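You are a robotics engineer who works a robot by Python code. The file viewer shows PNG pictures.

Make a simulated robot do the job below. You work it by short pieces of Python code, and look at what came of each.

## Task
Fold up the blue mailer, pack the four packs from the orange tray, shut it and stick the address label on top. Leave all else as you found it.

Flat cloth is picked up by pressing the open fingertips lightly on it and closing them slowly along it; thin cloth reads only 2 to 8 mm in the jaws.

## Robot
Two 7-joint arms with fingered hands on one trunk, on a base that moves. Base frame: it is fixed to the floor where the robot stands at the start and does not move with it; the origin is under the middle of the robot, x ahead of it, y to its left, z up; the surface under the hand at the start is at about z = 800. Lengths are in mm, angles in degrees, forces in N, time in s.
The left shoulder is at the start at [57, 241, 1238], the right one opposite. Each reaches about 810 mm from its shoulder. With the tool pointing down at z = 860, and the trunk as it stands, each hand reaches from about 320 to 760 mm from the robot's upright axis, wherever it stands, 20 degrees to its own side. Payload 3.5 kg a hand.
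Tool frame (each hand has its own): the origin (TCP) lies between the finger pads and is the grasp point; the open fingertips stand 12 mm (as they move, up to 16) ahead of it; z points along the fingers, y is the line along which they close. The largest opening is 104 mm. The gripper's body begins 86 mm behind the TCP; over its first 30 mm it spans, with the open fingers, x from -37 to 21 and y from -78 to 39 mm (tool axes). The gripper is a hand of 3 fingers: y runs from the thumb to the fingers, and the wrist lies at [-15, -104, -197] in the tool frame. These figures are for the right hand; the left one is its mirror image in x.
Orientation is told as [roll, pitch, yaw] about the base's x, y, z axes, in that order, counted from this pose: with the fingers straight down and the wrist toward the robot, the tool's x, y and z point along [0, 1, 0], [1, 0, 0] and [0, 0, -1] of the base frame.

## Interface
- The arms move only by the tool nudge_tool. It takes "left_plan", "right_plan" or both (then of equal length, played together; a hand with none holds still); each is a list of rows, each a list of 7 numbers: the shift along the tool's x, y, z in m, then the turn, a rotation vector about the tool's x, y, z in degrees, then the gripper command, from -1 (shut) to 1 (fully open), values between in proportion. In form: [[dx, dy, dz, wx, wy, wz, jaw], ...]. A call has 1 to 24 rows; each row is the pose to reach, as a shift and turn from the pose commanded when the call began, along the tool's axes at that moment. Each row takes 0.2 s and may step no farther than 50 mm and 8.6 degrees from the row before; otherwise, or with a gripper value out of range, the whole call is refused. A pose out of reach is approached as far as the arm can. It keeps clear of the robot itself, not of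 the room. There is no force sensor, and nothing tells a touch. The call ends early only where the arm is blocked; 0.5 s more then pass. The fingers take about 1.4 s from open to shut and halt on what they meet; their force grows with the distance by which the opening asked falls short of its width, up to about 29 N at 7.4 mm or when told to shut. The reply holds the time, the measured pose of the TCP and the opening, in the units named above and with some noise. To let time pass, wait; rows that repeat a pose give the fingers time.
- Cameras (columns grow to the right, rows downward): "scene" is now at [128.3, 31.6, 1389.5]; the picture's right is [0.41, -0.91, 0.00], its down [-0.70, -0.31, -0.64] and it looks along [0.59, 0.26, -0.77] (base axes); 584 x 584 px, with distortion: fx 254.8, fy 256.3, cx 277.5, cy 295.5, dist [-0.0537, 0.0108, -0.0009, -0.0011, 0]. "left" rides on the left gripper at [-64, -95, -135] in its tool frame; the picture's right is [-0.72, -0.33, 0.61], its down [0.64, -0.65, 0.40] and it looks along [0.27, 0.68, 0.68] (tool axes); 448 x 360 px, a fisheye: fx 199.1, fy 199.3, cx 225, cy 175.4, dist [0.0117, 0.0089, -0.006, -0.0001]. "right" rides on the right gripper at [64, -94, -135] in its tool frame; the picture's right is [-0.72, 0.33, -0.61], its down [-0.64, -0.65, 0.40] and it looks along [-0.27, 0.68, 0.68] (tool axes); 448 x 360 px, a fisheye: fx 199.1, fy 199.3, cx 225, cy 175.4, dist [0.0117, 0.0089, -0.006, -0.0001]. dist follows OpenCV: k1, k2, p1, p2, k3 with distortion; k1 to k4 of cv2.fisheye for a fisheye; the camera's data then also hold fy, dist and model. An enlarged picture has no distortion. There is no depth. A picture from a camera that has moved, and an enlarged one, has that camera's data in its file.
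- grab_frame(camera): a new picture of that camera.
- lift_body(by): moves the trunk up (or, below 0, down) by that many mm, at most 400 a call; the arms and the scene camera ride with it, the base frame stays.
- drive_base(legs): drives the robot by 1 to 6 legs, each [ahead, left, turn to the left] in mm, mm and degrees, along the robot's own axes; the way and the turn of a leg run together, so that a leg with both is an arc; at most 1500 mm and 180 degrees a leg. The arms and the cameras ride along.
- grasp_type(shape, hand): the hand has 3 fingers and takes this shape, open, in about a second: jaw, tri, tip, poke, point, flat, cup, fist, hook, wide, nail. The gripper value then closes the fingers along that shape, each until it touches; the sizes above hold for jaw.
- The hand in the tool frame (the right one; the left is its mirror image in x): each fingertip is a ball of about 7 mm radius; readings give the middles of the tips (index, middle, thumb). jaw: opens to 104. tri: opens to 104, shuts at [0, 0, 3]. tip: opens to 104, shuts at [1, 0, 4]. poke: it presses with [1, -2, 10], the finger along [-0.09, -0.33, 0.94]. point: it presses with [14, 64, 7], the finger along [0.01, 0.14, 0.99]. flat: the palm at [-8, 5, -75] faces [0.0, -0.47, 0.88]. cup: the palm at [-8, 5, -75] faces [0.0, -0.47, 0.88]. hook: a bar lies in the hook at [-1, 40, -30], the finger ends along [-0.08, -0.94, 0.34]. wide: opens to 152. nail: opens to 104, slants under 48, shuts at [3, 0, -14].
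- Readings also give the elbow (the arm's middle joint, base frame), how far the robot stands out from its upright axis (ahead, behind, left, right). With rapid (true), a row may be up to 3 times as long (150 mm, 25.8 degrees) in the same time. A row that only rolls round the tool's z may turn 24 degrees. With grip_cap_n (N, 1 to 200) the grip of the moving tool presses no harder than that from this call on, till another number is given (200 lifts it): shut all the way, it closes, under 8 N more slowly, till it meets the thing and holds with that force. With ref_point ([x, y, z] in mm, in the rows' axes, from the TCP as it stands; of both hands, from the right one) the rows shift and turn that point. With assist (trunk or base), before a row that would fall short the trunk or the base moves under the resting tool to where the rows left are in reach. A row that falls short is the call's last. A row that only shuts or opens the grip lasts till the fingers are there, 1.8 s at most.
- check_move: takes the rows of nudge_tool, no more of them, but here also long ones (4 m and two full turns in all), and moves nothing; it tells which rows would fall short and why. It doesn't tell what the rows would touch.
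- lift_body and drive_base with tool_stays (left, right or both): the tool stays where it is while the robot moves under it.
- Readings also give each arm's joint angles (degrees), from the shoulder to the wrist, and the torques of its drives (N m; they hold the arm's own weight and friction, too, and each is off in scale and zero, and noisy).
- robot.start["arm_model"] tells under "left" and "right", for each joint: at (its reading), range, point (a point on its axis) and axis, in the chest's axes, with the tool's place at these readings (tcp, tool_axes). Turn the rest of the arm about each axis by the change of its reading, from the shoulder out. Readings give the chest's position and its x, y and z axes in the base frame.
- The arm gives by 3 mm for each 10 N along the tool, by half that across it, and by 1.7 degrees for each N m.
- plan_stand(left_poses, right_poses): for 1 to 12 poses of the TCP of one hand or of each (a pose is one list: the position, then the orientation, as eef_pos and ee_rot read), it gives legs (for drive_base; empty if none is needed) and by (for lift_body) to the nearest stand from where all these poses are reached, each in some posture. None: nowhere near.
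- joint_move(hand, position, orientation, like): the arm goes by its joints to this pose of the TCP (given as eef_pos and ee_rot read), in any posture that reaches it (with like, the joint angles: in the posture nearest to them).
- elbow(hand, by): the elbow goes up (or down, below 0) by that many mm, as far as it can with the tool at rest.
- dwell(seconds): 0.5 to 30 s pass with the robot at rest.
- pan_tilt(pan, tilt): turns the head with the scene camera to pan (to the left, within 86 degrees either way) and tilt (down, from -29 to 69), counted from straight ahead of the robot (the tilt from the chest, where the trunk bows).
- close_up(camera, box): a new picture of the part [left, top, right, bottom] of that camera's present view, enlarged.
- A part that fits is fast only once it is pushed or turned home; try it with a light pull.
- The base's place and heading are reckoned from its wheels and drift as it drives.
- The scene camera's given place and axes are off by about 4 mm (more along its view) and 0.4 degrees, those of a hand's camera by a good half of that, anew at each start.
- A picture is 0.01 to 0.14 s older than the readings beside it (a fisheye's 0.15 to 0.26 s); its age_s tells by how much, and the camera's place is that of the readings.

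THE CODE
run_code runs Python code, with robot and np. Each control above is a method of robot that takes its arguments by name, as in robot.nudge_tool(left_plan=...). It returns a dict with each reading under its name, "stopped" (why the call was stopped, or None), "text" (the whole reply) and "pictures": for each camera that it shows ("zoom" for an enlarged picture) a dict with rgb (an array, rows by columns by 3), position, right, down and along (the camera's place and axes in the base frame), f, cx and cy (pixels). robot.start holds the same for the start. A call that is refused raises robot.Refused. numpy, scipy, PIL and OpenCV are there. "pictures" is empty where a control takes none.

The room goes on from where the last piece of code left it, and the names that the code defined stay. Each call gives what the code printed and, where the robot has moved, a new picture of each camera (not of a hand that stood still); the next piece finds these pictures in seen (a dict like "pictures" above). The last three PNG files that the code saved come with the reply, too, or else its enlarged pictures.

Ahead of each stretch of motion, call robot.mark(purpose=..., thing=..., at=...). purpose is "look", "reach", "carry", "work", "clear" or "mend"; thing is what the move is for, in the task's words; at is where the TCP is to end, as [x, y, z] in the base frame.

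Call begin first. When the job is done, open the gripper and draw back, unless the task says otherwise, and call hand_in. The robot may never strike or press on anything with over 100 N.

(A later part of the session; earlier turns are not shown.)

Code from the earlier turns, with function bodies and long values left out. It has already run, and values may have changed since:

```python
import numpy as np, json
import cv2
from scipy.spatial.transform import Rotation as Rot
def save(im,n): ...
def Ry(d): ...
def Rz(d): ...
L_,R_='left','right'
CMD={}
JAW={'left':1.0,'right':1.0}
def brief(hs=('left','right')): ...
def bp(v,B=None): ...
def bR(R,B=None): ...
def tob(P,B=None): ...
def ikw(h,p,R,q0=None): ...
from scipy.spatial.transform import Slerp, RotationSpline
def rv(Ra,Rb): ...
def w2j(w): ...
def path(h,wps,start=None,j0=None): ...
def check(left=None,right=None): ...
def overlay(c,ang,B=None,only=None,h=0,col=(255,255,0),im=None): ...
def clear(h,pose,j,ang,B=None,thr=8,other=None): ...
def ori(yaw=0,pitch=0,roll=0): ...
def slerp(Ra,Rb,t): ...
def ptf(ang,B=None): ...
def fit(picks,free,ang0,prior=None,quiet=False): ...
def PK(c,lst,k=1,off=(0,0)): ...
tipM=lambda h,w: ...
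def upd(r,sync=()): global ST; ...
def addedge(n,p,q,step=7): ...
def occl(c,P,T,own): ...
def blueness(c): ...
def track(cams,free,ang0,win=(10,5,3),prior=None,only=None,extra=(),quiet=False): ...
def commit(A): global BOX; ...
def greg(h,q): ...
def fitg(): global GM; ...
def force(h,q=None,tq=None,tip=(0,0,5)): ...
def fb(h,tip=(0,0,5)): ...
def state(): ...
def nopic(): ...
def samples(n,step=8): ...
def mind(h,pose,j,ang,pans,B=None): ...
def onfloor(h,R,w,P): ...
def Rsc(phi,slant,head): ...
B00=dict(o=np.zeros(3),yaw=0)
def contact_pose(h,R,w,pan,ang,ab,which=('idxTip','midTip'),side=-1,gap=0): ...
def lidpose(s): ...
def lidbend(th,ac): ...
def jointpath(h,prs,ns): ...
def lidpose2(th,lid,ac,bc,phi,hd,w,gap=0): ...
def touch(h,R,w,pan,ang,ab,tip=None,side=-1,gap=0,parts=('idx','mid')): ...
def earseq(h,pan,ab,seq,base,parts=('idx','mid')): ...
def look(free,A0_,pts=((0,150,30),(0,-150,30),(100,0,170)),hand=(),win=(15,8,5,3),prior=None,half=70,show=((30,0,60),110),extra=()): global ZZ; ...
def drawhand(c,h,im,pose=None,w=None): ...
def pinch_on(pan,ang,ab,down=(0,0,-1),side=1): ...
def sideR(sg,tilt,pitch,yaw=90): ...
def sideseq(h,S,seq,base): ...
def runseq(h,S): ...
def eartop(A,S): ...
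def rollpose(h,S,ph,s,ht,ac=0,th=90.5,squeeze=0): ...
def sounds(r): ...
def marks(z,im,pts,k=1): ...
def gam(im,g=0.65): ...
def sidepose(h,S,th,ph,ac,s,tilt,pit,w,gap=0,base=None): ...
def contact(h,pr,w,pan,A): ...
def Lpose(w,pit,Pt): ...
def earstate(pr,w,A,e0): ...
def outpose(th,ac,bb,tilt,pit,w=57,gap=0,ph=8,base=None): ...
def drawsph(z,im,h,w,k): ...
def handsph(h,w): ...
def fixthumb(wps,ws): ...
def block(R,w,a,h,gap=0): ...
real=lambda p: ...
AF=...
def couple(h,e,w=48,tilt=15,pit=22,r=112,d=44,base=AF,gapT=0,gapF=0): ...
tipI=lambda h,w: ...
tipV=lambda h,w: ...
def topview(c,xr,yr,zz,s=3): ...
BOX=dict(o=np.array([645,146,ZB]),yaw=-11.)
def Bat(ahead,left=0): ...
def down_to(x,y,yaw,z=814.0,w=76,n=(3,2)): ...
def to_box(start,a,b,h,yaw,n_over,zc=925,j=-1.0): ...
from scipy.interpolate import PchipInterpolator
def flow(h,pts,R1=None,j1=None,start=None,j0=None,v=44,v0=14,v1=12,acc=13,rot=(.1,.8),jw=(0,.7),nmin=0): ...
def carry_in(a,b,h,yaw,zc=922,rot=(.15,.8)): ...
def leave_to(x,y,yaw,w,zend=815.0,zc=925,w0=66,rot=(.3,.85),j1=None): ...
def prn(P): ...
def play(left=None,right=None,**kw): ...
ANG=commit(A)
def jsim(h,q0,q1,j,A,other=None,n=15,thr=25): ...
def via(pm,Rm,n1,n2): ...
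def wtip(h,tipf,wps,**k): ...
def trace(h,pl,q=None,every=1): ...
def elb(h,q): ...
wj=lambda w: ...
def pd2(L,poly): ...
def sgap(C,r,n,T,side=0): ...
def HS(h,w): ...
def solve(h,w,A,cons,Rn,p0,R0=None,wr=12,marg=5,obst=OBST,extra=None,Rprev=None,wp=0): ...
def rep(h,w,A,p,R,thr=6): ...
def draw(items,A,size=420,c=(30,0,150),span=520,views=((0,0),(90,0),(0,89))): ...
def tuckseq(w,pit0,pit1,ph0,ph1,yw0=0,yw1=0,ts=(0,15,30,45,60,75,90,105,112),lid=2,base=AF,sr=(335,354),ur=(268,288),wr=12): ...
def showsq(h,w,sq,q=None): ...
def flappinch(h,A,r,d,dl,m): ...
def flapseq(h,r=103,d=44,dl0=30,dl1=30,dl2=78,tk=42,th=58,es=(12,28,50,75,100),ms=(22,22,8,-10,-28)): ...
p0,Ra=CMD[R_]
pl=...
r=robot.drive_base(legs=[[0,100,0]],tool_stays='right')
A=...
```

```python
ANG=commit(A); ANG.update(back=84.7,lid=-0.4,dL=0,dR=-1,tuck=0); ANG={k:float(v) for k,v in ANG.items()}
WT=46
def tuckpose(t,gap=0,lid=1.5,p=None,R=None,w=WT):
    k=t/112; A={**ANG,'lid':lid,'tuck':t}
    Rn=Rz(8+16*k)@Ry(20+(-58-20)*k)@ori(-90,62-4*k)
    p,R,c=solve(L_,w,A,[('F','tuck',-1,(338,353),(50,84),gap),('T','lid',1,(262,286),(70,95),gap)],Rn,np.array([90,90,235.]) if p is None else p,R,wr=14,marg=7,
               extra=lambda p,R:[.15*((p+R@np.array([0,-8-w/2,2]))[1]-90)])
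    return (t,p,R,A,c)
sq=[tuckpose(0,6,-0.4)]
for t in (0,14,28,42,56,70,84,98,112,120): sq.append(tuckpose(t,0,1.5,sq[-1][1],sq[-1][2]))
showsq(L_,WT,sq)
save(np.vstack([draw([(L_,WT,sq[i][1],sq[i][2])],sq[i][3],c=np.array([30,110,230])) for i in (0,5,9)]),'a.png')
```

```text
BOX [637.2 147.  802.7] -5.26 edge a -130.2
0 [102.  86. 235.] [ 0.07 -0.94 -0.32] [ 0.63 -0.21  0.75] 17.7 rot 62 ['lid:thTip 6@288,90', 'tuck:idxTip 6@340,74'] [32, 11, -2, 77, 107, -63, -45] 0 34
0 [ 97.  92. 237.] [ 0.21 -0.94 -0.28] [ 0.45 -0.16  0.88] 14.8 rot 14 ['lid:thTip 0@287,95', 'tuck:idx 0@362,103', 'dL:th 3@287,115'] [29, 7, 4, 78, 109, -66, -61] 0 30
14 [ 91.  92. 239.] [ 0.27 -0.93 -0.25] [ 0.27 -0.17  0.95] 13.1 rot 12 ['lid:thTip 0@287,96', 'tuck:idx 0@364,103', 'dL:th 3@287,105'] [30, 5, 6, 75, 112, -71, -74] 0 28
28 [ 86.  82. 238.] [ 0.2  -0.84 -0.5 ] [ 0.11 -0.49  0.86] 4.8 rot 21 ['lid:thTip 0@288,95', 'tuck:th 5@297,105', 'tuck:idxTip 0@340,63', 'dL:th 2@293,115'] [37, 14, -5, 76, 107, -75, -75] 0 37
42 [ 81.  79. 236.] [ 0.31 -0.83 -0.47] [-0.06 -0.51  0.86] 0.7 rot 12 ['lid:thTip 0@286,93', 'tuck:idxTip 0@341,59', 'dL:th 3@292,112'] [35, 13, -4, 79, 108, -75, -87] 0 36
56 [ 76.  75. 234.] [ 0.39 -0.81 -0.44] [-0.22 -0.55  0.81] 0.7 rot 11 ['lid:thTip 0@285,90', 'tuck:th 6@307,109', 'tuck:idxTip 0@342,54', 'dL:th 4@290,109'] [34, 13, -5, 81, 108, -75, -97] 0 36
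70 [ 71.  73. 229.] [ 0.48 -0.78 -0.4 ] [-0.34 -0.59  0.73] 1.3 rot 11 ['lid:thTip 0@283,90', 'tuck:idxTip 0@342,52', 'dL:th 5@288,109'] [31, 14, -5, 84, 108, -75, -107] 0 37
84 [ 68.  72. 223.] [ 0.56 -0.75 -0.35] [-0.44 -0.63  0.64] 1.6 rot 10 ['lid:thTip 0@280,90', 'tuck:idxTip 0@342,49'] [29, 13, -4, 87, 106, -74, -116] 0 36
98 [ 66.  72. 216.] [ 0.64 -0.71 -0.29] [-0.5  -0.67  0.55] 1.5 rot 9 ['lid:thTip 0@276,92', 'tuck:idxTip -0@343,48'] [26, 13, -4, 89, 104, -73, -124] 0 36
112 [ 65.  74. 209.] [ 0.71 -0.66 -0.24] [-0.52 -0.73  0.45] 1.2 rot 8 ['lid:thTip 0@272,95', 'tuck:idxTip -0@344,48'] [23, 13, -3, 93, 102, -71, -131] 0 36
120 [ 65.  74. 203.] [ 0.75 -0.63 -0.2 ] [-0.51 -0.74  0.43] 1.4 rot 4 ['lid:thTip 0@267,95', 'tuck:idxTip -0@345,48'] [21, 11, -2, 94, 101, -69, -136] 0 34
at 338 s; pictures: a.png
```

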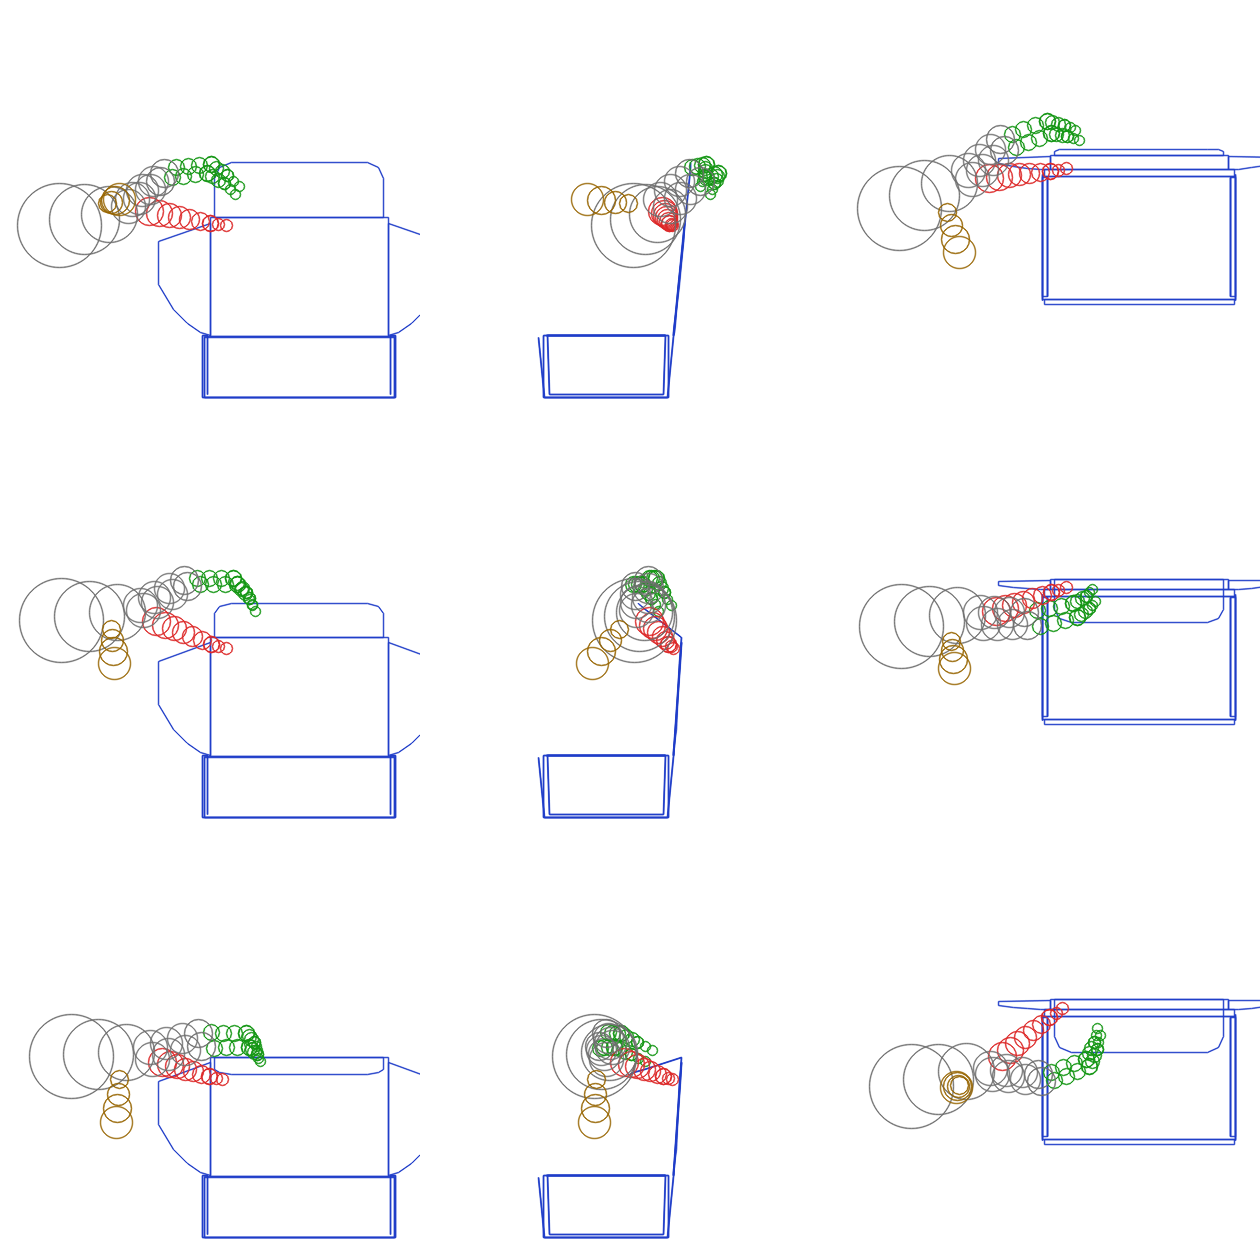

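```python
def tuckpose(t,gap=0,lid=1.5,p=None,R=None,w=WT,ph=None):
    k=t/112; A={**ANG,'lid':lid,'tuck':t}
    Rn=Rz(8+16*k)@Ry(27+(-58-27)*k if ph is None else ph)@ori(-90,60-2*k)
    p,R,c=solve(L_,w,A,[('F','tuck',-1,(338,353),(50,84),gap),('T','lid',1,(262,287),(70,95),gap)],Rn,np.array([90,90,235.]) if p is None else p,R,wr=25,marg=7,
               extra=lambda p,R:[.15*((p+R@np.array([0,-8-w/2,2]))[1]-90)])
    return (t,p,R,A,c)
s2=[sq[-1]]
for t in (120,112,98,84,70,56,42,28,14,0): s2.append(tuckpose(t,0,1.5,s2[-1][1],s2[-1][2]))
s2.append(tuckpose(0,5,-0.4,s2[-1][1],s2[-1][2],ph=40)); SQ=s2[1:][::-1]
showsq(L_,WT,SQ)
pA,RA=SQ[0][1],SQ[0][2]
plL=flow(L_,[bp(pA+[-45,85,22]),bp(pA+[-4,48,10]),bp(pA)],bR(RA),w2j(WT),v0=10,v1=8,rot=(0,.8))
plR=path(R_,[(bp([-35,-116.5,58]),bR(ori(90)),w2j(30),4)])
for p,R,j in plL: print(np.round(tob(p)),clear(L_,(p,R),j,ANG,thr=10,other=(*plR[-1][:2],0)))
for p,R,j in plR: print(np.round(tob(p)),clear(R_,(p,R),j,ANG,thr=10))
check(plL,plR)
```

```text
0 [102.  87. 236.] [-0.08 -0.93 -0.36] [ 0.62 -0.33  0.72] 14.8 rot 58 ['lid:th 5@293,115', 'tuck:idxTip 5@340,73', 'dL:th 4@293,115'] [39, 13, -5, 67, 109, -72, -45] 0 36
0 [ 96.  80. 238.] [-0.09 -0.87 -0.49] [ 0.47 -0.48  0.75] 15.9 rot 13 ['lid:th 0@297,113', 'tuck:th 4@297,113', 'tuck:idxTip 0@340,62', 'dL:th 1@297,113'] [43, 14, -8, 66, 106, -77, -51] 0 37
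14 [ 91.  79. 239.] [ 0.02 -0.85 -0.52] [ 0.29 -0.5   0.82] 11.0 rot 13 ['lid:th 1@296,112', 'tuck:th 3@299,112', 'tuck:idxTip 0@341,60', 'dL:th 1@296,112'] [42, 14, -7, 70, 107, -77, -62] 0 37
28 [ 86.  81. 238.] [ 0.18 -0.84 -0.51] [ 0.11 -0.5   0.86] 6.6 rot 14 ['lid:thTip 0@288,95', 'tuck:th 5@297,105', 'tuck:idxTip 0@341,62', 'dL:th 2@294,115'] [38, 14, -5, 75, 108, -75, -75] 0 37
42 [ 81.  79. 237.] [ 0.28 -0.82 -0.49] [-0.06 -0.53  0.85] 4.9 rot 11 ['lid:thTip 0@287,93', 'tuck:th 6@300,103', 'tuck:idxTip 0@341,59', 'dL:th 2@293,113'] [36, 14, -5, 78, 108, -76, -85] 0 37
56 [ 76.  75. 233.] [ 0.37 -0.81 -0.46] [-0.21 -0.55  0.81] 5.8 rot 10 ['lid:thTip 0@285,90', 'tuck:idxTip 0@341,55', 'dL:th 3@290,110'] [34, 14, -5, 80, 108, -76, -96] 0 37
70 [ 72.  73. 228.] [ 0.46 -0.78 -0.41] [-0.33 -0.58  0.74] 6.7 rot 10 ['lid:thTip 0@282,90', 'tuck:idxTip 0@341,52', 'dL:th 5@287,109'] [32, 14, -5, 83, 108, -75, -105] 0 37
84 [ 69.  72. 223.] [ 0.56 -0.75 -0.36] [-0.42 -0.63  0.65] 6.5 rot 10 ['lid:thTip 0@279,90', 'tuck:idxTip 0@342,49'] [29, 14, -5, 87, 106, -74, -114] 0 37
98 [ 66.  72. 216.] [ 0.64 -0.71 -0.31] [-0.49 -0.68  0.55] 5.0 rot 9 ['lid:thTip 0@276,92', 'tuck:idxTip -0@342,48'] [26, 13, -4, 90, 104, -72, -123] 0 36
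112 [ 65.  74. 209.] [ 0.72 -0.65 -0.25] [-0.51 -0.73  0.44] 2.8 rot 9 ['lid:thTip 0@272,95', 'tuck:th 6@328,112', 'tuck:idxTip -0@343,48'] [23, 13, -4, 94, 101, -70, -131] 0 36
120 [ 65.  74. 204.] [ 0.76 -0.62 -0.2 ] [-0.51 -0.76  0.4 ] 2.9 rot 5 ['lid:thTip 0@268,96', 'tuck:th 5@333,112', 'tuck:idxTip -0@344,47'] [20, 12, -3, 95, 100, -68, -135] 0 35
[-13. 191. 258.] []
[  3. 189. 258.] []
[ 28. 183. 258.] []
[ 57. 172. 258.] []
[ 83. 156. 253.] []
[ 98. 131. 245.] ['tuck:idxTip 2']
[100. 107. 240.] ['lid:thTip 9', 'tuck:idxTip 3', 'dL:thTip 8']
[101.  92. 237.] ['lid:th 6', 'tuck:idxTip 4', 'dL:th 6']
[102.  87. 236.] ['lid:th 5', 'tuck:idxTip 5', 'dL:th 4']
[ -34. -117.   88.] []
[ -35. -117.   78.] []
[ -35. -117.   68.] []
[ -35. -116.   58.] []
left steps [31.3  8. ] 9
right steps [10.1  0.1] 9
every row is in reach
left fingertips at the last pose, as now bent (base frame): [[759.0, 208.0, 1064.0], [772.0, 210.0, 1054.0], [727.0, 234.0, 1016.0]]
right fingertips at the last pose, as now bent (base frame): [[588.0, 61.0, 856.0], [605.0, 59.0, 856.0], [589.0, 5.0, 857.0]]
at 338 s; pictures: scene
```

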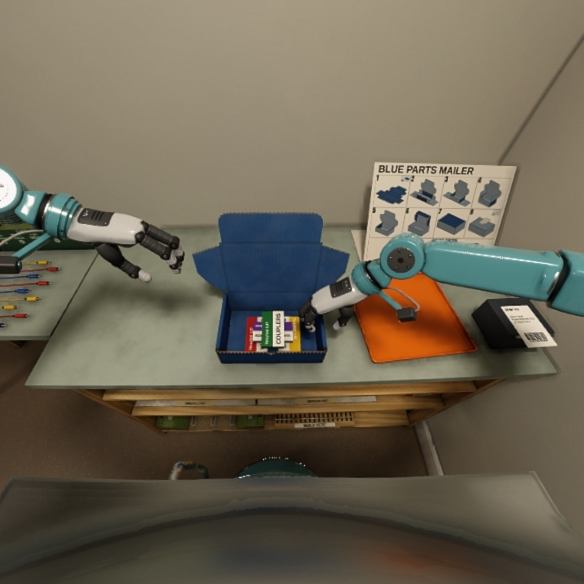

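```python
plL=flow(L_,[bp(pA+[-40,88,22]),bp(pA+[-1,52,10]),bp(pA)],bR(RA),w2j(WT),v0=10,v1=8,rot=(0,.8))
ws=[52,58,64,64,64,64,62,54,WT]; plL=[(p,R,w2j(w)) for (p,R,j),w in zip(plL,ws)]
plR=path(R_,[(bp([-35,-116.3,58]),bR(ori(90)),w2j(30),4)]); plR+= [(plR[-1][0],plR[-1][1],-1.0)]*5
for p,R,j in plL: print(np.round(tob(p)),clear(L_,(p,R),j,ANG,thr=10))
robot.mark(purpose='reach',thing='blue mailer: tuck flap (left hand), right wall (right hand)',at=list(np.round(bp(pA))))
r=play(plL,plR,grip_cap_n=20); state()
A=look(('da','db','dyaw','lid','tuck'),dict(ANG),pts=((0,120,60),(0,-120,60),(95,0,220)),hand=(('left',(90,60,220),120),),show=((60,40,180),170),half=110)
```

```text
[-13. 192. 258.] []
[  4. 191. 258.] []
[ 30. 186. 258.] []
[ 60. 175. 258.] []
[ 87. 159. 253.] []
[101. 132. 244.] ['tuck:idxTip 7']
[103. 108. 239.] ['tuck:idxTip 9', 'dL:th 9']
[102.  92. 237.] ['lid:th 7', 'tuck:idxTip 7', 'dL:th 6']
[102.  87. 236.] ['lid:th 5', 'tuck:idxTip 5', 'dL:th 4']
left tcp [101.1  87.6 236.7] err [-0.5  0.9  0.8] w 45.9 F [-0.4  1.  -0.8] tips [[115, 73, 260], [129, 76, 250], [82, 96, 215]] q [45, 29, -34, 67, 141, -57, -56]
right tcp [ -34.5 -118.1   57.8] err [ 0.5 -1.8 -0.2] w 2.2 F [-0.5  0.9 -1. ] tips [[-48, -114, 53], [-22, -111, 55], [-38, -131, 55]] q [76, 43, -97, 99, 98, -42, -45]
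t 341.0 None
{'da': '-5.0±0.1', 'db': '-2.4±0.1', 'dyaw': '1.0±0.1', 'lid': '-1.3±0.2', 'tuck': '-0.9±0.5'} [(130, 0.31), (115, 0.35), (109, 0.29), (74, 1.16)]
at 341 s; pictures: scene, right, left, a.png
```

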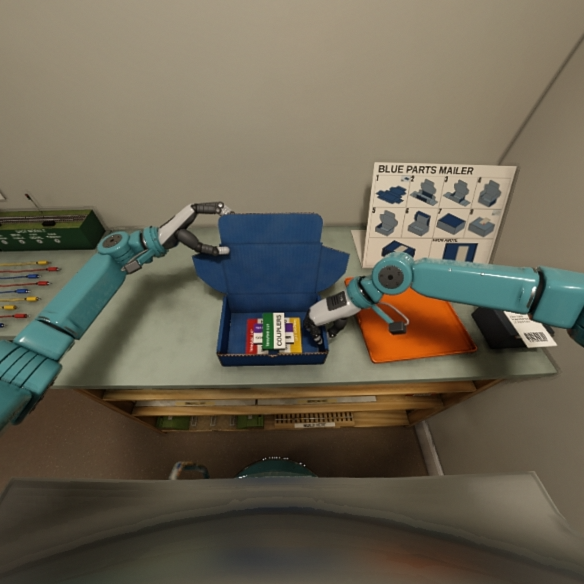

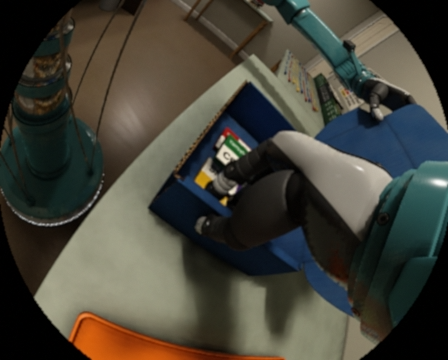

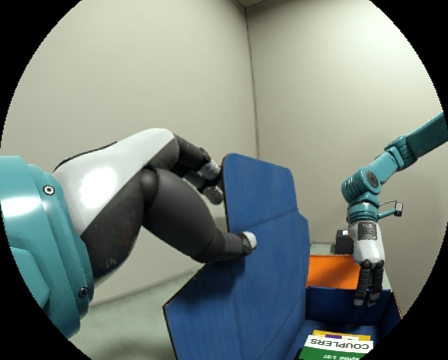

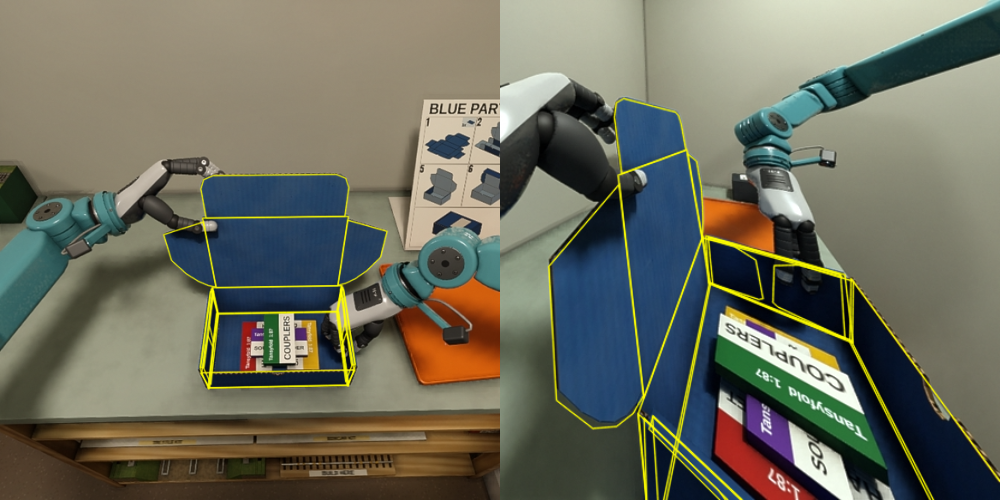

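```python
ANG.update({k:float(v) for k,v in commit(A).items()})
def resample(h,poses,j,deg=7.5,mm=25,start=None,j0=None):
    p0,Ra=start or CMD[h]; j0=JAW[h] if j0 is None else j0; ps=[p0]+[p[0] for p in poses]; Rs=[Ra]+[p[1] for p in poses]; js=[j0]+([j]*len(poses) if np.isscalar(j) else list(j))
    s=np.r_[0,np.cumsum([max(np.linalg.norm(rv(Rs[i],Rs[i+1]))/deg,np.linalg.norm(ps[i+1]-ps[i])/mm,1e-3) for i in range(len(poses))])]
    n=int(np.ceil(s[-1])); t=np.linspace(0,s[-1],n+1)[1:]
    P=PchipInterpolator(s,np.array(ps))(t); RR=Slerp(s,Rot.from_matrix(np.array(Rs)))(np.minimum(t,s[-1])).as_matrix(); J=np.interp(t,s,js)
    return [(P[i],RR[i],float(J[i])) for i in range(n)]
W_=lambda s:(bp(s[1]),bR(s[2]))
pl=resample(L_,[W_(s) for s in SQ[1:8]],w2j(WT))
robot.mark(purpose='work',thing='blue mailer: fold the tuck flap',at=list(np.round(bp(SQ[9][1]))))
r=play(left=pl); state()
A=look(('da','db','dyaw','lid','tuck'),{**ANG,'lid':0,'tuck':75},pts=((0,120,60),(0,-120,60),(75,0,210)),hand=(('left',(70,40,210),130),),show=((60,40,180),170),half=110,win=(20,12,6,3))
```

```text
BOX [631.9 145.  802.7] -4.28 edge a -125.2
left tcp [ 67.4  72.5 226.1] err [-1.1  0.5  3.4] w 45.0 F [ 1.7 -0.2 -5.9] tips [[53, 51, 239], [65, 54, 252], [84, 90, 208]] q [31, 29, -22, 90, 125, -57, -121]
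right tcp [ -31.8 -114.6   58. ] err [ 0.2 -1.3  0. ] w 2.1 F [-0.5 -0.4 -1.4] tips [[-40, -108, 54], [-20, -108, 55], [-34, -127, 55]] q [76, 43, -97, 99, 98, -42, -45]
t 343.7 None
{'da': '10.5±0.1', 'db': '-1.8±0.2', 'dyaw': '-4.4±0.1', 'lid': '7.8±0.1', 'tuck': '72.6±0.3'} [(95, 0.39), (110, 0.4), (116, 0.4), (49, 0.98)]
at 344 s; pictures: scene, left, a.png
```

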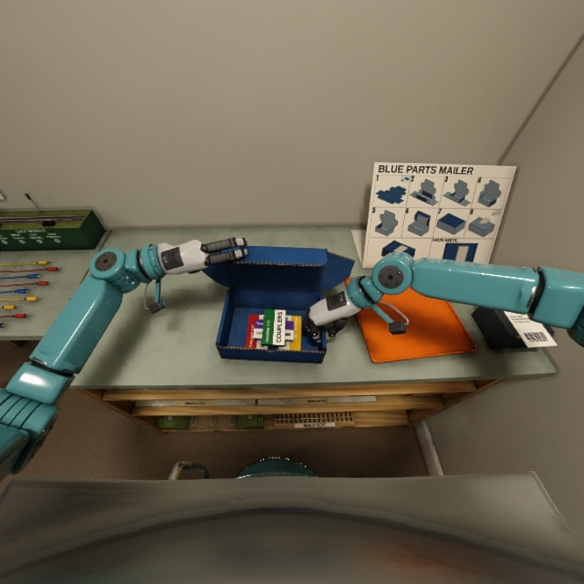

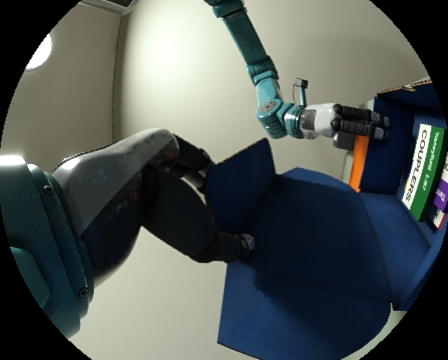

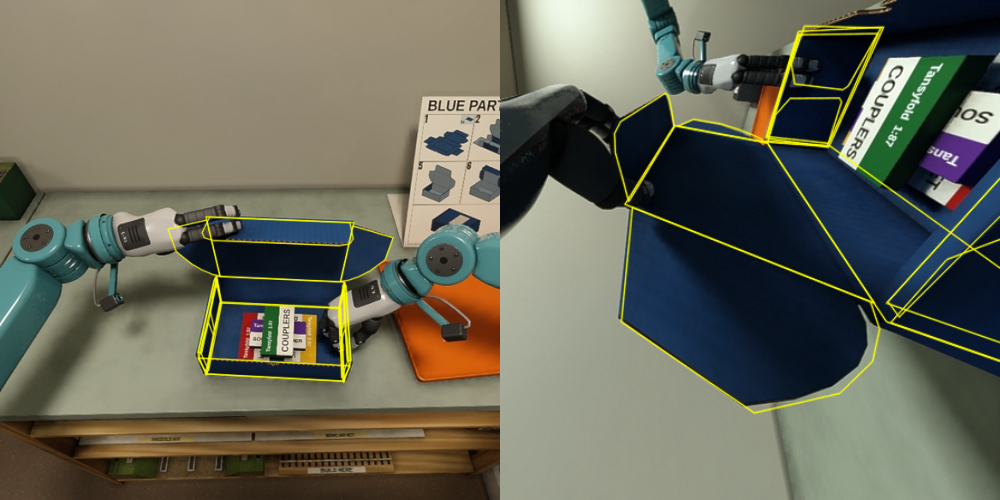

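```python
A2=track(ZZ,('da','db','dyaw','lid','tuck','back','tilt','dL','dR'),{**A,'edge':76.3},win=(5,3,2))
save(np.hstack([cv2.resize(overlay(z,A2),(580,580)) for z in (ZZ[0],ZZ[2],ZZ[3])]),'a.png')
```

```text
{'da': '10.0±0.6', 'db': '-1.7±0.1', 'dyaw': '-4.3±0.1', 'lid': '7.7±0.8', 'tuck': '72.2±0.4', 'back': '85.0±0.5', 'tilt': '-0.2±0.2', 'dL': '-2.0±0.7', 'dR': '-1.3±0.7'} [(91, 0.25), (107, 0.25), (114, 0.24), (24, 0.88)]
at 344 s; pictures: a.png
```

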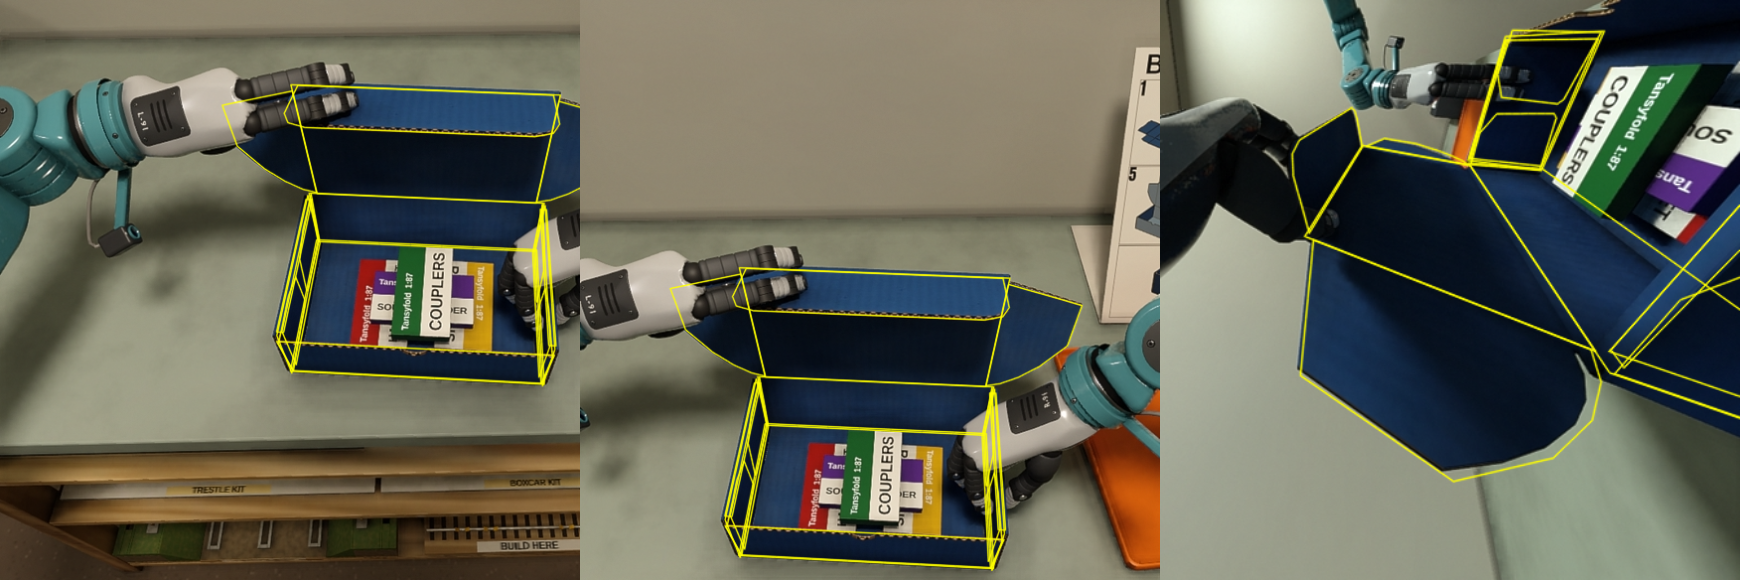

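```python
ANG.update({k:float(v) for k,v in commit(A).items()})
pl=resample(L_,[W_(s) for s in SQ[8:10]],w2j(WT))
print(len(pl))
r=play(left=pl); state()
A=look(('da','db','dyaw','lid','tuck'),{**ANG,'lid':2,'tuck':104},pts=((0,120,60),(0,-120,60),(75,0,210)),hand=(('left',(70,40,210),130),),show=((60,40,180),170),half=110,win=(15,10,6,3))
```

```text
BOX [642.2 142.5 802.7] -8.67 edge a -135.6
3
left tcp [ 63.6  75.2 214.1] err [-1.5  1.6  5.3] w 48.9 F [-0.1 -0.5 -5.3] tips [[48, 48, 222], [56, 53, 237], [84, 99, 200]] q [30, 26, -21, 88, 120, -60, -138]
right tcp [ -34.1 -115.8   57. ] err [-0.3 -1.3 -1. ] w 2.3 F [ 1.8  2.  -0.6] tips [[-36, -108, 53], [-25, -108, 53], [-33, -127, 54]] q [76, 43, -97, 99, 98, -42, -45]
t 344.8 None
{'da': '8.4±0.1', 'db': '-1.8±0.1', 'dyaw': '-2.7±0.1', 'lid': '5.5±0.1', 'tuck': '99.9±0.2'} [(92, 0.41), (108, 0.41), (113, 0.41), (73, 0.72)]
at 345 s; pictures: scene, left, a.png
```

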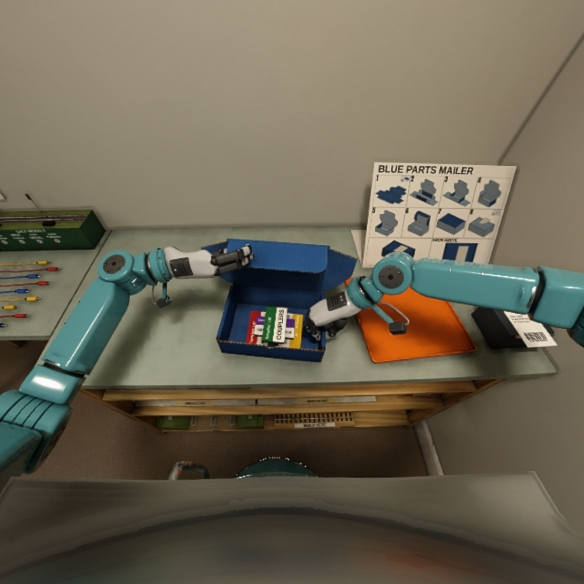

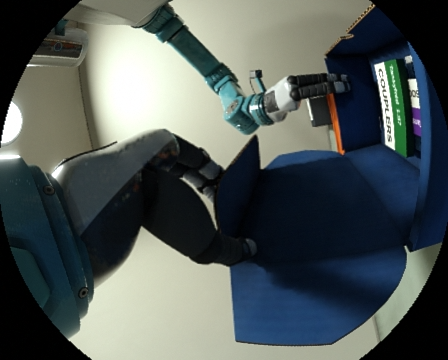

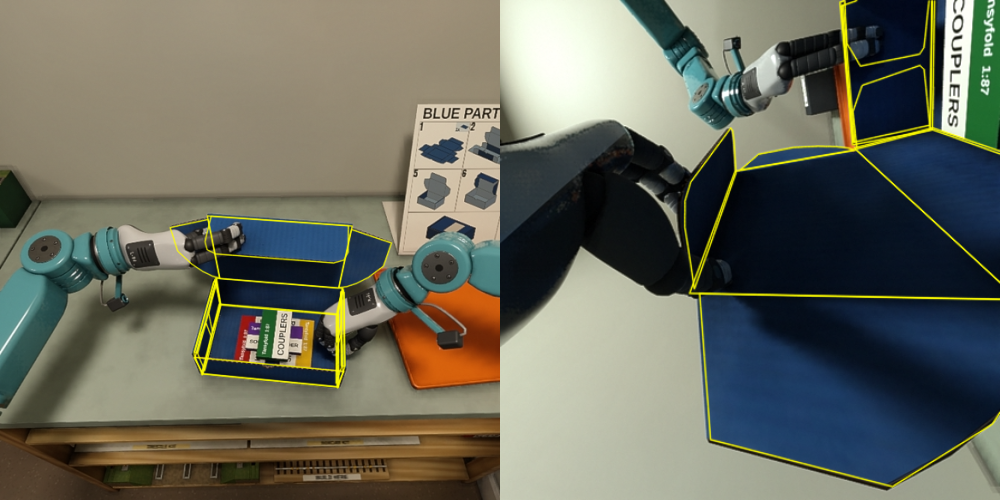

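```python
ANG.update({k:float(v) for k,v in commit(A).items()})
AF.update(back=84.8)
for dl0 in (30,20,12):
  for h in (L_,R_):
    q=np.array([60,20,-40,60,100,-85,-140.]); o=[]
    for i,(t,p,R,A_,c) in enumerate(flapseq(h,dl0=dl0,dl1=28,tk=38)):
        q,e,m=ikw(h,bp(p),bR(R),q)
        if i in(0,4,7): o.append((q.round().astype(int).tolist(),round(e)))
    print(dl0,h,o)
fs=flapseq(L_,tk=38); print(np.linalg.norm(rv(CMD[L_][1],bR(fs[0][2]))),fs[0][1],fs[0][2].round(2))
```

```text
BOX [650.3 139.4 802.7] -11.32 edge a -143.9
30 left [([63, 25, -36, 49, 106, -98, -164], 0), ([26, 30, -21, 104, 87, -51, -108], 0), ([4, 15, -2, 101, 97, -65, -144], 0)]
30 right [([46, 34, -27, 79, 104, -85, -146], 0), ([22, 40, -31, 118, 63, -32, -78], 0), ([29, 56, -69, 113, 50, 14, -72], 0)]
20 left [([60, 23, -28, 45, 106, -100, -170], 0), ([25, 30, -20, 104, 87, -52, -108], 0), ([4, 15, -2, 101, 97, -65, -144], 0)]
20 right [([40, 30, -17, 78, 104, -87, -152], 0), ([21, 38, -28, 118, 63, -34, -80], 0), ([29, 56, -69, 113, 51, 15, -73], 0)]
12 left [([58, 19, -19, 40, 103, -104, -172], 5), ([25, 29, -20, 104, 87, -52, -108], 0), ([4, 15, -2, 101, 97, -65, -144], 0)]
12 right [([36, 26, -10, 75, 104, -89, -158], 0), ([20, 37, -27, 118, 64, -35, -81], 0), ([-7, 19, -10, 113, 92, -42, -140], 0)]
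46.145282898852166 [ 81.87279744 154.96109336 178.47579004] [[ 0.18 -0.85  0.49]
 [-0.49 -0.51 -0.71]
 [ 0.85 -0.11 -0.51]]
at 345 s; pictures: none, as the robot has not moved
```

```python
AT={**ANG,'lid':1,'tuck':38,'dL':-1,'dR':-1}
def flapapp(h,A,dl=36,m=30,back=32,d=44,r=103):
    p,R=flappinch(h,A,r,d,dl,m)
    pan='dL' if h==L_ else 'dR'; M,t=ptf(A,B00)[pan]; sg=1 if h==L_ else -1
    u=np.cos(np.radians(dl))*sg*M[:,1]+np.sin(np.radians(dl))*M[:,0]
    return p+u*back,R
pN,RN=tob(CMD[L_][0]),Rz(-BOX['yaw'])@CMD[L_][1]
pa,Ra_=flapapp(L_,AT); pb,_=flapapp(L_,AT,back=0)
print(pN,pa,pb)
for w in (26,34):
    for h in (L_,R_):
        for bk in (32,16,8,0):
            p,R=flapapp(h,AT,back=bk); print(h,w,bk,p.round(),rep(h,w,AT,p,R,thr=12))
poses=[(bp(pN+[-3,14,12]),bR(slerp(RN,SQ[7][2],.5))),(bp(pN+[-4,34,38]),bR(SQ[7][2])),(bp(pN+[0,75,46]),bR(slerp(SQ[7][2],Ra_,.35))),(bp(pa+[0,12,26]),bR(slerp(SQ[7][2],Ra_,.85))),(bp(pa),bR(Ra_)),(bp(pb),bR(Ra_))]
pl=resample(L_,poses,w2j(WT),mm=20); trace(L_,pl,every=2); check(left=pl)
```

```text
[ 53.05905432  77.98075884 208.79383536] [ 92.25118211 181.80564575 196.53580843] [ 90.39035206 155.92104488 177.81350224]
left 26 32 [ 92. 182. 197.] ['dL:idxTip 9@262,175', 'dL:midTip 9@276,165']
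left 26 16 [ 91. 169. 187.] ['dL:thTip 9@271,176', 'dL:idxTip 9@253,162', 'dL:midTip 9@267,152']
left 26 8 [ 91. 162. 182.] ['dL:th 7@272,178', 'dL:idxTip 9@248,155', 'dL:midTip 9@262,145']
left 26 0 [ 90. 156. 178.] ['dL:th 4@274,179', 'dL:idxTip 9@244,149', 'dL:midTip 9@257,139']
right 26 32 [  92. -182.  197.] ['dR:idxTip 9@262,-175', 'dR:midTip 9@276,-165']
right 26 16 [  91. -169.  187.] ['dR:thTip 9@271,-176', 'dR:idxTip 9@253,-162', 'dR:midTip 9@267,-152']
right 26 8 [  91. -162.  182.] ['dR:th 7@272,-178', 'dR:idxTip 9@248,-155', 'dR:midTip 9@262,-145']
right 26 0 [  90. -156.  178.] ['dR:th 4@274,-179', 'dR:idxTip 9@244,-149', 'dR:midTip 9@257,-139']
left 34 32 [ 92. 182. 197.] []
left 34 16 [ 91. 169. 187.] []
left 34 8 [ 91. 162. 182.] ['dL:th 10@273,179']
left 34 0 [ 90. 156. 178.] ['dL:th 7@275,181']
right 34 32 [  92. -182.  197.] []
right 34 16 [  91. -169.  187.] []
right 34 8 [  91. -162.  182.] ['dR:th 10@273,-179']
right 34 0 [  90. -156.  178.] ['dR:th 7@275,-181']
0 [ 717.  216. 1019.] [  70.  -31. -135.] [30, 14, -5, 84, 106, -76, -127] 0 37
2 [ 720.  238. 1049.] [  62.  -40. -135.] [36, 17, -4, 79, 111, -82, -115] 0 33
4 [ 726.  264. 1056.] [  63.  -29. -143.] [44, 23, -10, 72, 114, -90, -123] 0 25
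6 [ 738.  286. 1056.] [  63.  -17. -150.] [54, 27, -20, 63, 116, -97, -135] 0 18
8 [ 765.  304. 1043.] [  61.   -5. -156.] [67, 27, -32, 44, 113, -105, -154] 0 10
10 [ 779.  311. 1022.] [  58.    7. -163.] [75, 24, -41, 33, 107, -107, -171] 0 1
12 [774. 291. 990.] [  56.   13. -168.] [71, 23, -42, 39, 102, -103, -172] 4 0
13 [770. 275. 981.] [  56.   13. -168.] [70, 22, -43, 42, 103, -101, -172] 2 0
left steps [20.2  7. ] 14
left hand would fall short: row 13 (row 13: joint 7 at its end (1 is at the shoulder); short by 15.0 mm and 2.0 degrees; another posture of the arm reaches the last pose; with assist the robot looks for a place from which the rows are in reach)
left fingertips at the last pose, as now bent (base frame): [[742.0, 268.0, 967.0], [741.0, 259.0, 982.0], [802.0, 279.0, 989.0]]
at 345 s; pictures: scene
```

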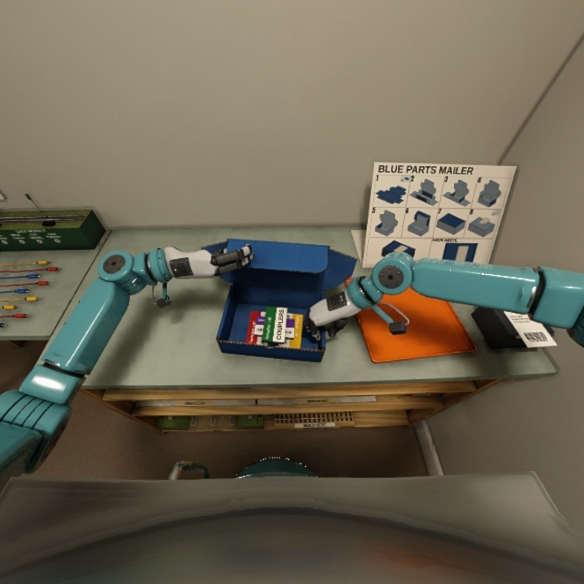

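```python
poses=[(bp(pN+[-2,12,12]),bR(slerp(RN,SQ[7][2],.5))),(bp(pN+[-3,30,36]),bR(slerp(RN,SQ[7][2],.9))),(bp(pN+[-3,52,48]),bR(slerp(RN,SQ[7][2],.9))),(bp(pN+[-8,88,46]),bR(slerp(SQ[7][2],Ra_,.35))),(bp(pN+[-10,108,36]),bR(slerp(SQ[7][2],Ra_,.6)))]
plL=resample(L_,poses,w2j(WT),mm=17)
for p,R,j in plL: print(np.round(tob(p)),clear(L_,(p,R),j,{**AT,'tuck':40},thr=8))
c=bp([-20,-60,0]); p0,R0_=CMD[R_]
plR=[(p0,R0_,-1.0)]*(len(plL)-3)+[(c+Rz(a)@(p0-c),Rz(a)@R0_,-1.0) for a in (2.5,6.5,9)]
robot.mark(purpose='clear',thing='blue mailer: let the tuck ease back, square the box',at=list(np.round(plL[-1][0])))
r=play(plL,plR); state()
A=look(('da','db','dyaw','lid','tuck','dL','dR'),{**AT,'dyaw':7,'da':-8,'db':2},pts=((0,120,60),(0,-120,60),(75,0,210)),hand=(('left',(70,60,160),130),),show=((60,40,180),170),half=110,win=(20,12,6,3))
```

```text
[ 52.  87. 217.] []
[ 50.  96. 228.] []
[ 50. 105. 242.] ['tuck:midTip 4']
[ 50. 118. 252.] ['tuck:midTip 4']
[ 50. 133. 257.] []
[ 48. 145. 256.] []
[ 46. 158. 256.] []
[ 45. 168. 254.] []
[ 44. 178. 251.] []
[ 43. 186. 245.] []
left tcp [ 42.4 187.9 245.3] err [-0.6  2.   0.5] w 46.4 F [ 0.1 -0.6 -0.4] tips [[18, 169, 243], [25, 164, 258], [69, 204, 239]] q [57, 33, -28, 63, 118, -100, -144]
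right tcp [ -27.3 -116.6   58.4] err [ 0.9 -0.1  0.4] w 3.6 F [-0.2  0.7 -0.6] tips [[-37, -111, 54], [-19, -107, 54], [-25, -128, 57]] q [75, 40, -94, 92, 106, -50, -60]
t 347.4 None
{'da': '-19.8±0.1', 'db': '5.2±0.1', 'dyaw': '13.3±0.1', 'lid': '0.7±0.2', 'tuck': '51.8±1.8', 'dL': '0.5±0.5', 'dR': '-1.2±0.6'} [(99, 0.4), (83, 0.4), (97, 0.31), (41, 0.66)]
at 347 s; pictures: scene, right, left, a.png
```

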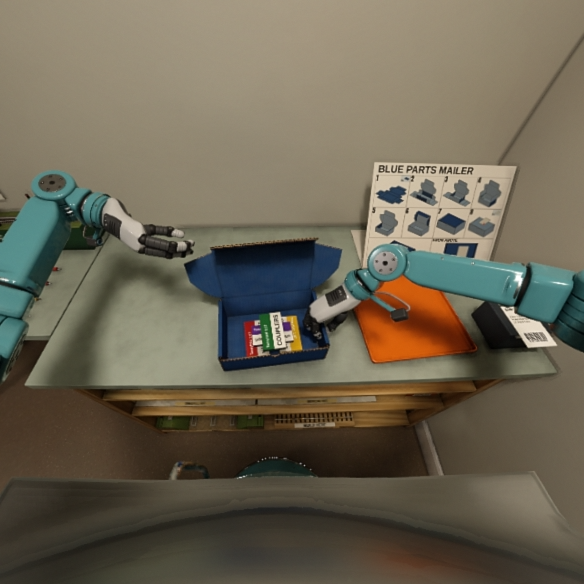

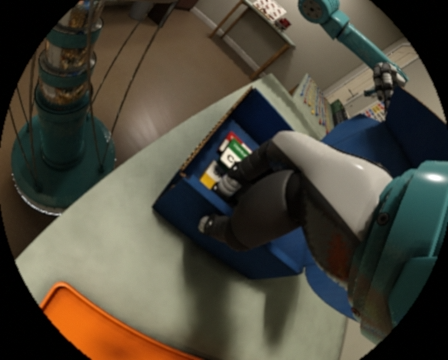

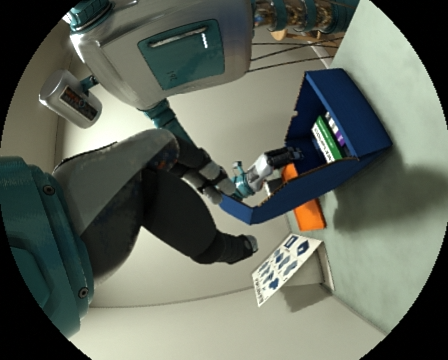

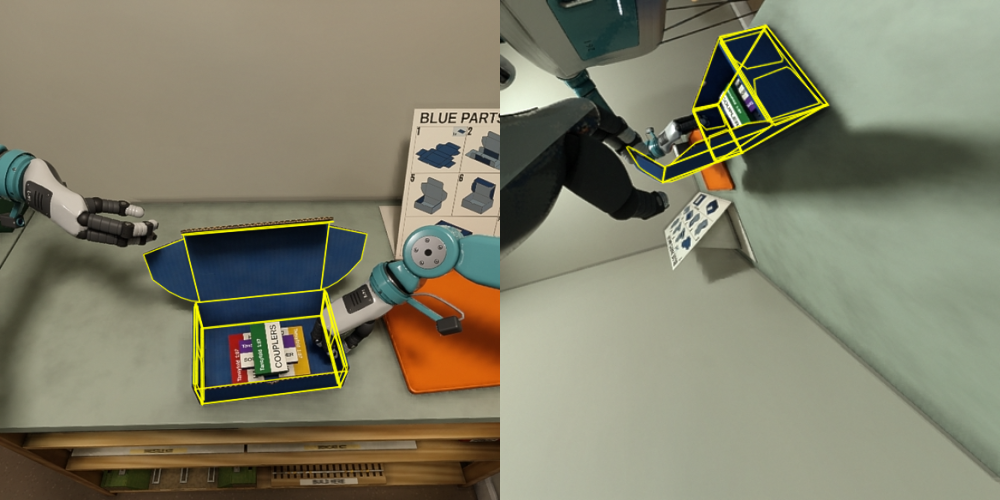

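```python
ANG.update({k:float(v) for k,v in commit(A).items()}); AT=dict(ANG)
B1=dict(o=BOX['o'].copy(),yaw=BOX['yaw']-6.5)
c=BOX['o']; p0,R0_=CMD[R_]
plR=[(c+Rz(a)@(p0-c),Rz(a)@R0_,-1.0) for a in (-2.5,-6.5)]
plR+=[(plR[-1][0],plR[-1][1],w2j(16)),(plR[-1][0]+[0,0,6],plR[-1][1],w2j(30))]
paR,RaR=flapapp(R_,AT,dl=36,m=34,back=40); paL,RaL=flapapp(L_,AT,dl=36,m=34,back=40)
st=plR[-1][:2]
plR+=flow(R_,[bp([-33,-119,92],B1),bp([-10,-150,150],B1),bp([55,-200,205],B1),bp(paR+[-3,-10,10],B1),bp(paR,B1)],bR(RaR,B1),w2j(34),start=st,j0=w2j(30),v0=12,v1=8,rot=(.12,.92))
n=len(plR); pl=flow(L_,[bp(paL+[-3,8,12],B1),bp(paL,B1)],bR(RaL,B1),w2j(34),v0=4,v1=4,v=12,rot=(0,1),nmin=7)
plL=[(*CMD[L_],JAW[L_])]*(n-len(pl))+pl
for h,pl in ((R_,plR),(L_,plL)):
    for p,R,j in pl[2:]: 
        c_=clear(h,(p,R),j,AT,B1,thr=10)
        if c_: print(h,np.round(tob(p,B1)),c_)
    trace(h,pl,every=3)
check(plL,plR)
for h in (L_,R_):
    for t,p,R,A_,c in flapseq(h,dl0=36,dl1=30,dl2=72,tk=52): print(h,t,[s for s in rep(h,3,A_,p,R,thr=12) if s[:2] not in('dL','dR')])
```

```text
BOX [631.9 148.4 802.7] 1.95 edge a -124.9
right [ -36. -116.   58.] ['eFR:thTip 7', 'oR:thTip 4', 'iR:idxTip 3']
right [ -34. -118.   83.] ['iR:idxTip 10']
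0 [595.  32. 861.] [ 0.  0. 91.] [60, 40, -73, 95, 91, -60, -53] 0 49
3 [587.  35. 867.] [ 0.  0. 87.] [54, 40, -65, 100, 84, -63, -46] 0 44
6 [591.  30. 904.] [-7. -2. 95.] [55, 44, -63, 105, 87, -64, -54] 0 39
9 [613.  -5. 958.] [-23.  -2. 112.] [55, 49, -54, 106, 98, -67, -83] 0 38
12 [649. -46. 997.] [-39.   3. 129.] [53, 49, -42, 96, 107, -78, -115] 0 37
15 [ 707.  -56. 1014.] [-53.  12. 145.] [59, 39, -38, 75, 107, -90, -148] 0 24
17 [ 710.  -47. 1004.] [-57.  15. 149.] [58, 36, -37, 72, 106, -92, -156] 0 16
0 [ 729.  313. 1047.] [  62.   -8. -155.] [57, 33, -26, 63, 117, -101, -144] 0 14
3 [ 729.  313. 1047.] [  62.   -8. -155.] [57, 33, -26, 63, 117, -101, -144] 0 14
6 [ 729.  313. 1047.] [  62.   -8. -155.] [57, 33, -26, 63, 117, -101, -144] 0 14
9 [ 729.  313. 1047.] [  62.   -8. -155.] [57, 33, -26, 63, 117, -101, -144] 0 14
12 [ 731.  325. 1040.] [  60.   -1. -155.] [57, 35, -28, 66, 115, -99, -148] 0 16
15 [ 736.  337. 1014.] [  58.    9. -156.] [56, 38, -31, 70, 110, -96, -154] 0 18
17 [ 738.  329. 1004.] [  57.   15. -156.] [55, 40, -34, 75, 106, -91, -155] 0 17
left steps [10.1  3.4] 18
right steps [22.6  7.9] 18
every row is in reach
left fingertips at the last pose, as now bent (base frame): [[713.0, 318.0, 990.0], [713.0, 308.0, 1004.0], [766.0, 339.0, 1012.0]]
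right fingertips at the last pose, as now bent (base frame): [[705.0, -46.0, 993.0], [707.0, -35.0, 1007.0], [721.0, -53.0, 1004.0]]
left 12 []
left 28 []
left 50 []
left 75 []
left 100 []
left lid20 []
left lid40 []
left lid58 ['tuck:mid 1@359,107']
right 12 []
right 28 []
right 50 []
right 75 []
right 100 []
right lid20 []
right lid40 []
right lid58 ['tuck:mid 1@359,-107']
at 347 s; pictures: scene
```

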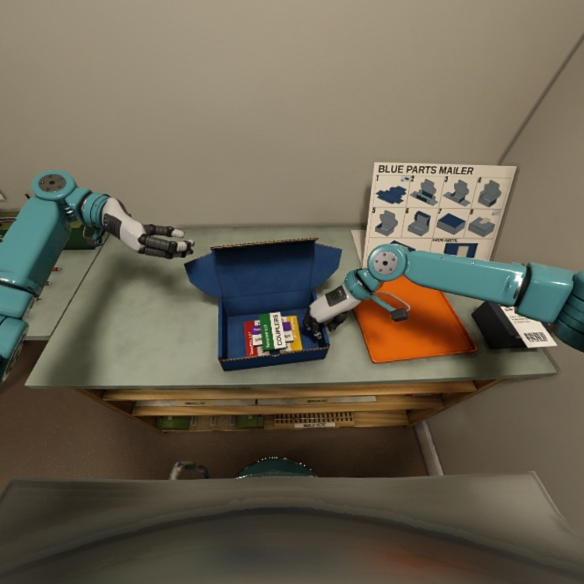

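```python
plR[2]=(plR[2][0],plR[2][1],w2j(30))
robot.mark(purpose='reach',thing='blue mailer: both dust flaps',at=list(np.round(plR[-1][0])))
r=play(plL,plR); state()
A=look(('da','db','dyaw','lid','tuck','dL','dR'),{**AT,'dyaw':-6.5},pts=((0,120,60),(0,-120,60),(75,0,190)),hand=(('left',(70,100,150),110),('right',(70,-100,150),110)),show=((60,0,150),200),half=120,win=(20,12,6,3))
```

```text
left tcp [110.7 177.6 202.1] err [-1.3  1.   0.8] w 33.9 F [-0.8 -1.1 -0.4] tips [[90, 169, 188], [91, 159, 203], [134, 185, 206]] q [54, 39, -32, 75, 105, -92, -155]
right tcp [  71.5 -197.4  200.1] err [-0.2  0.1 -1. ] w 32.5 F [ 0.1  0.5 -0.6] tips [[54, -186, 188], [56, -176, 201], [93, -209, 206]] q [75, 45, -71, 72, 129, -77, -164]
t 352.4 None
{'da': '-10.8±0.1', 'db': '-6.9±0.1', 'dyaw': '-4.0±0.1', 'lid': '0.7±0.2', 'tuck': '51.8±15.0', 'dL': '0.4±0.5', 'dR': '-0.6±0.7'} [(108, 0.41), (102, 0.35), (117, 0.4), (34, 0.99), (42, 1.21)]
at 352 s; pictures: scene, right, left, a.png
```

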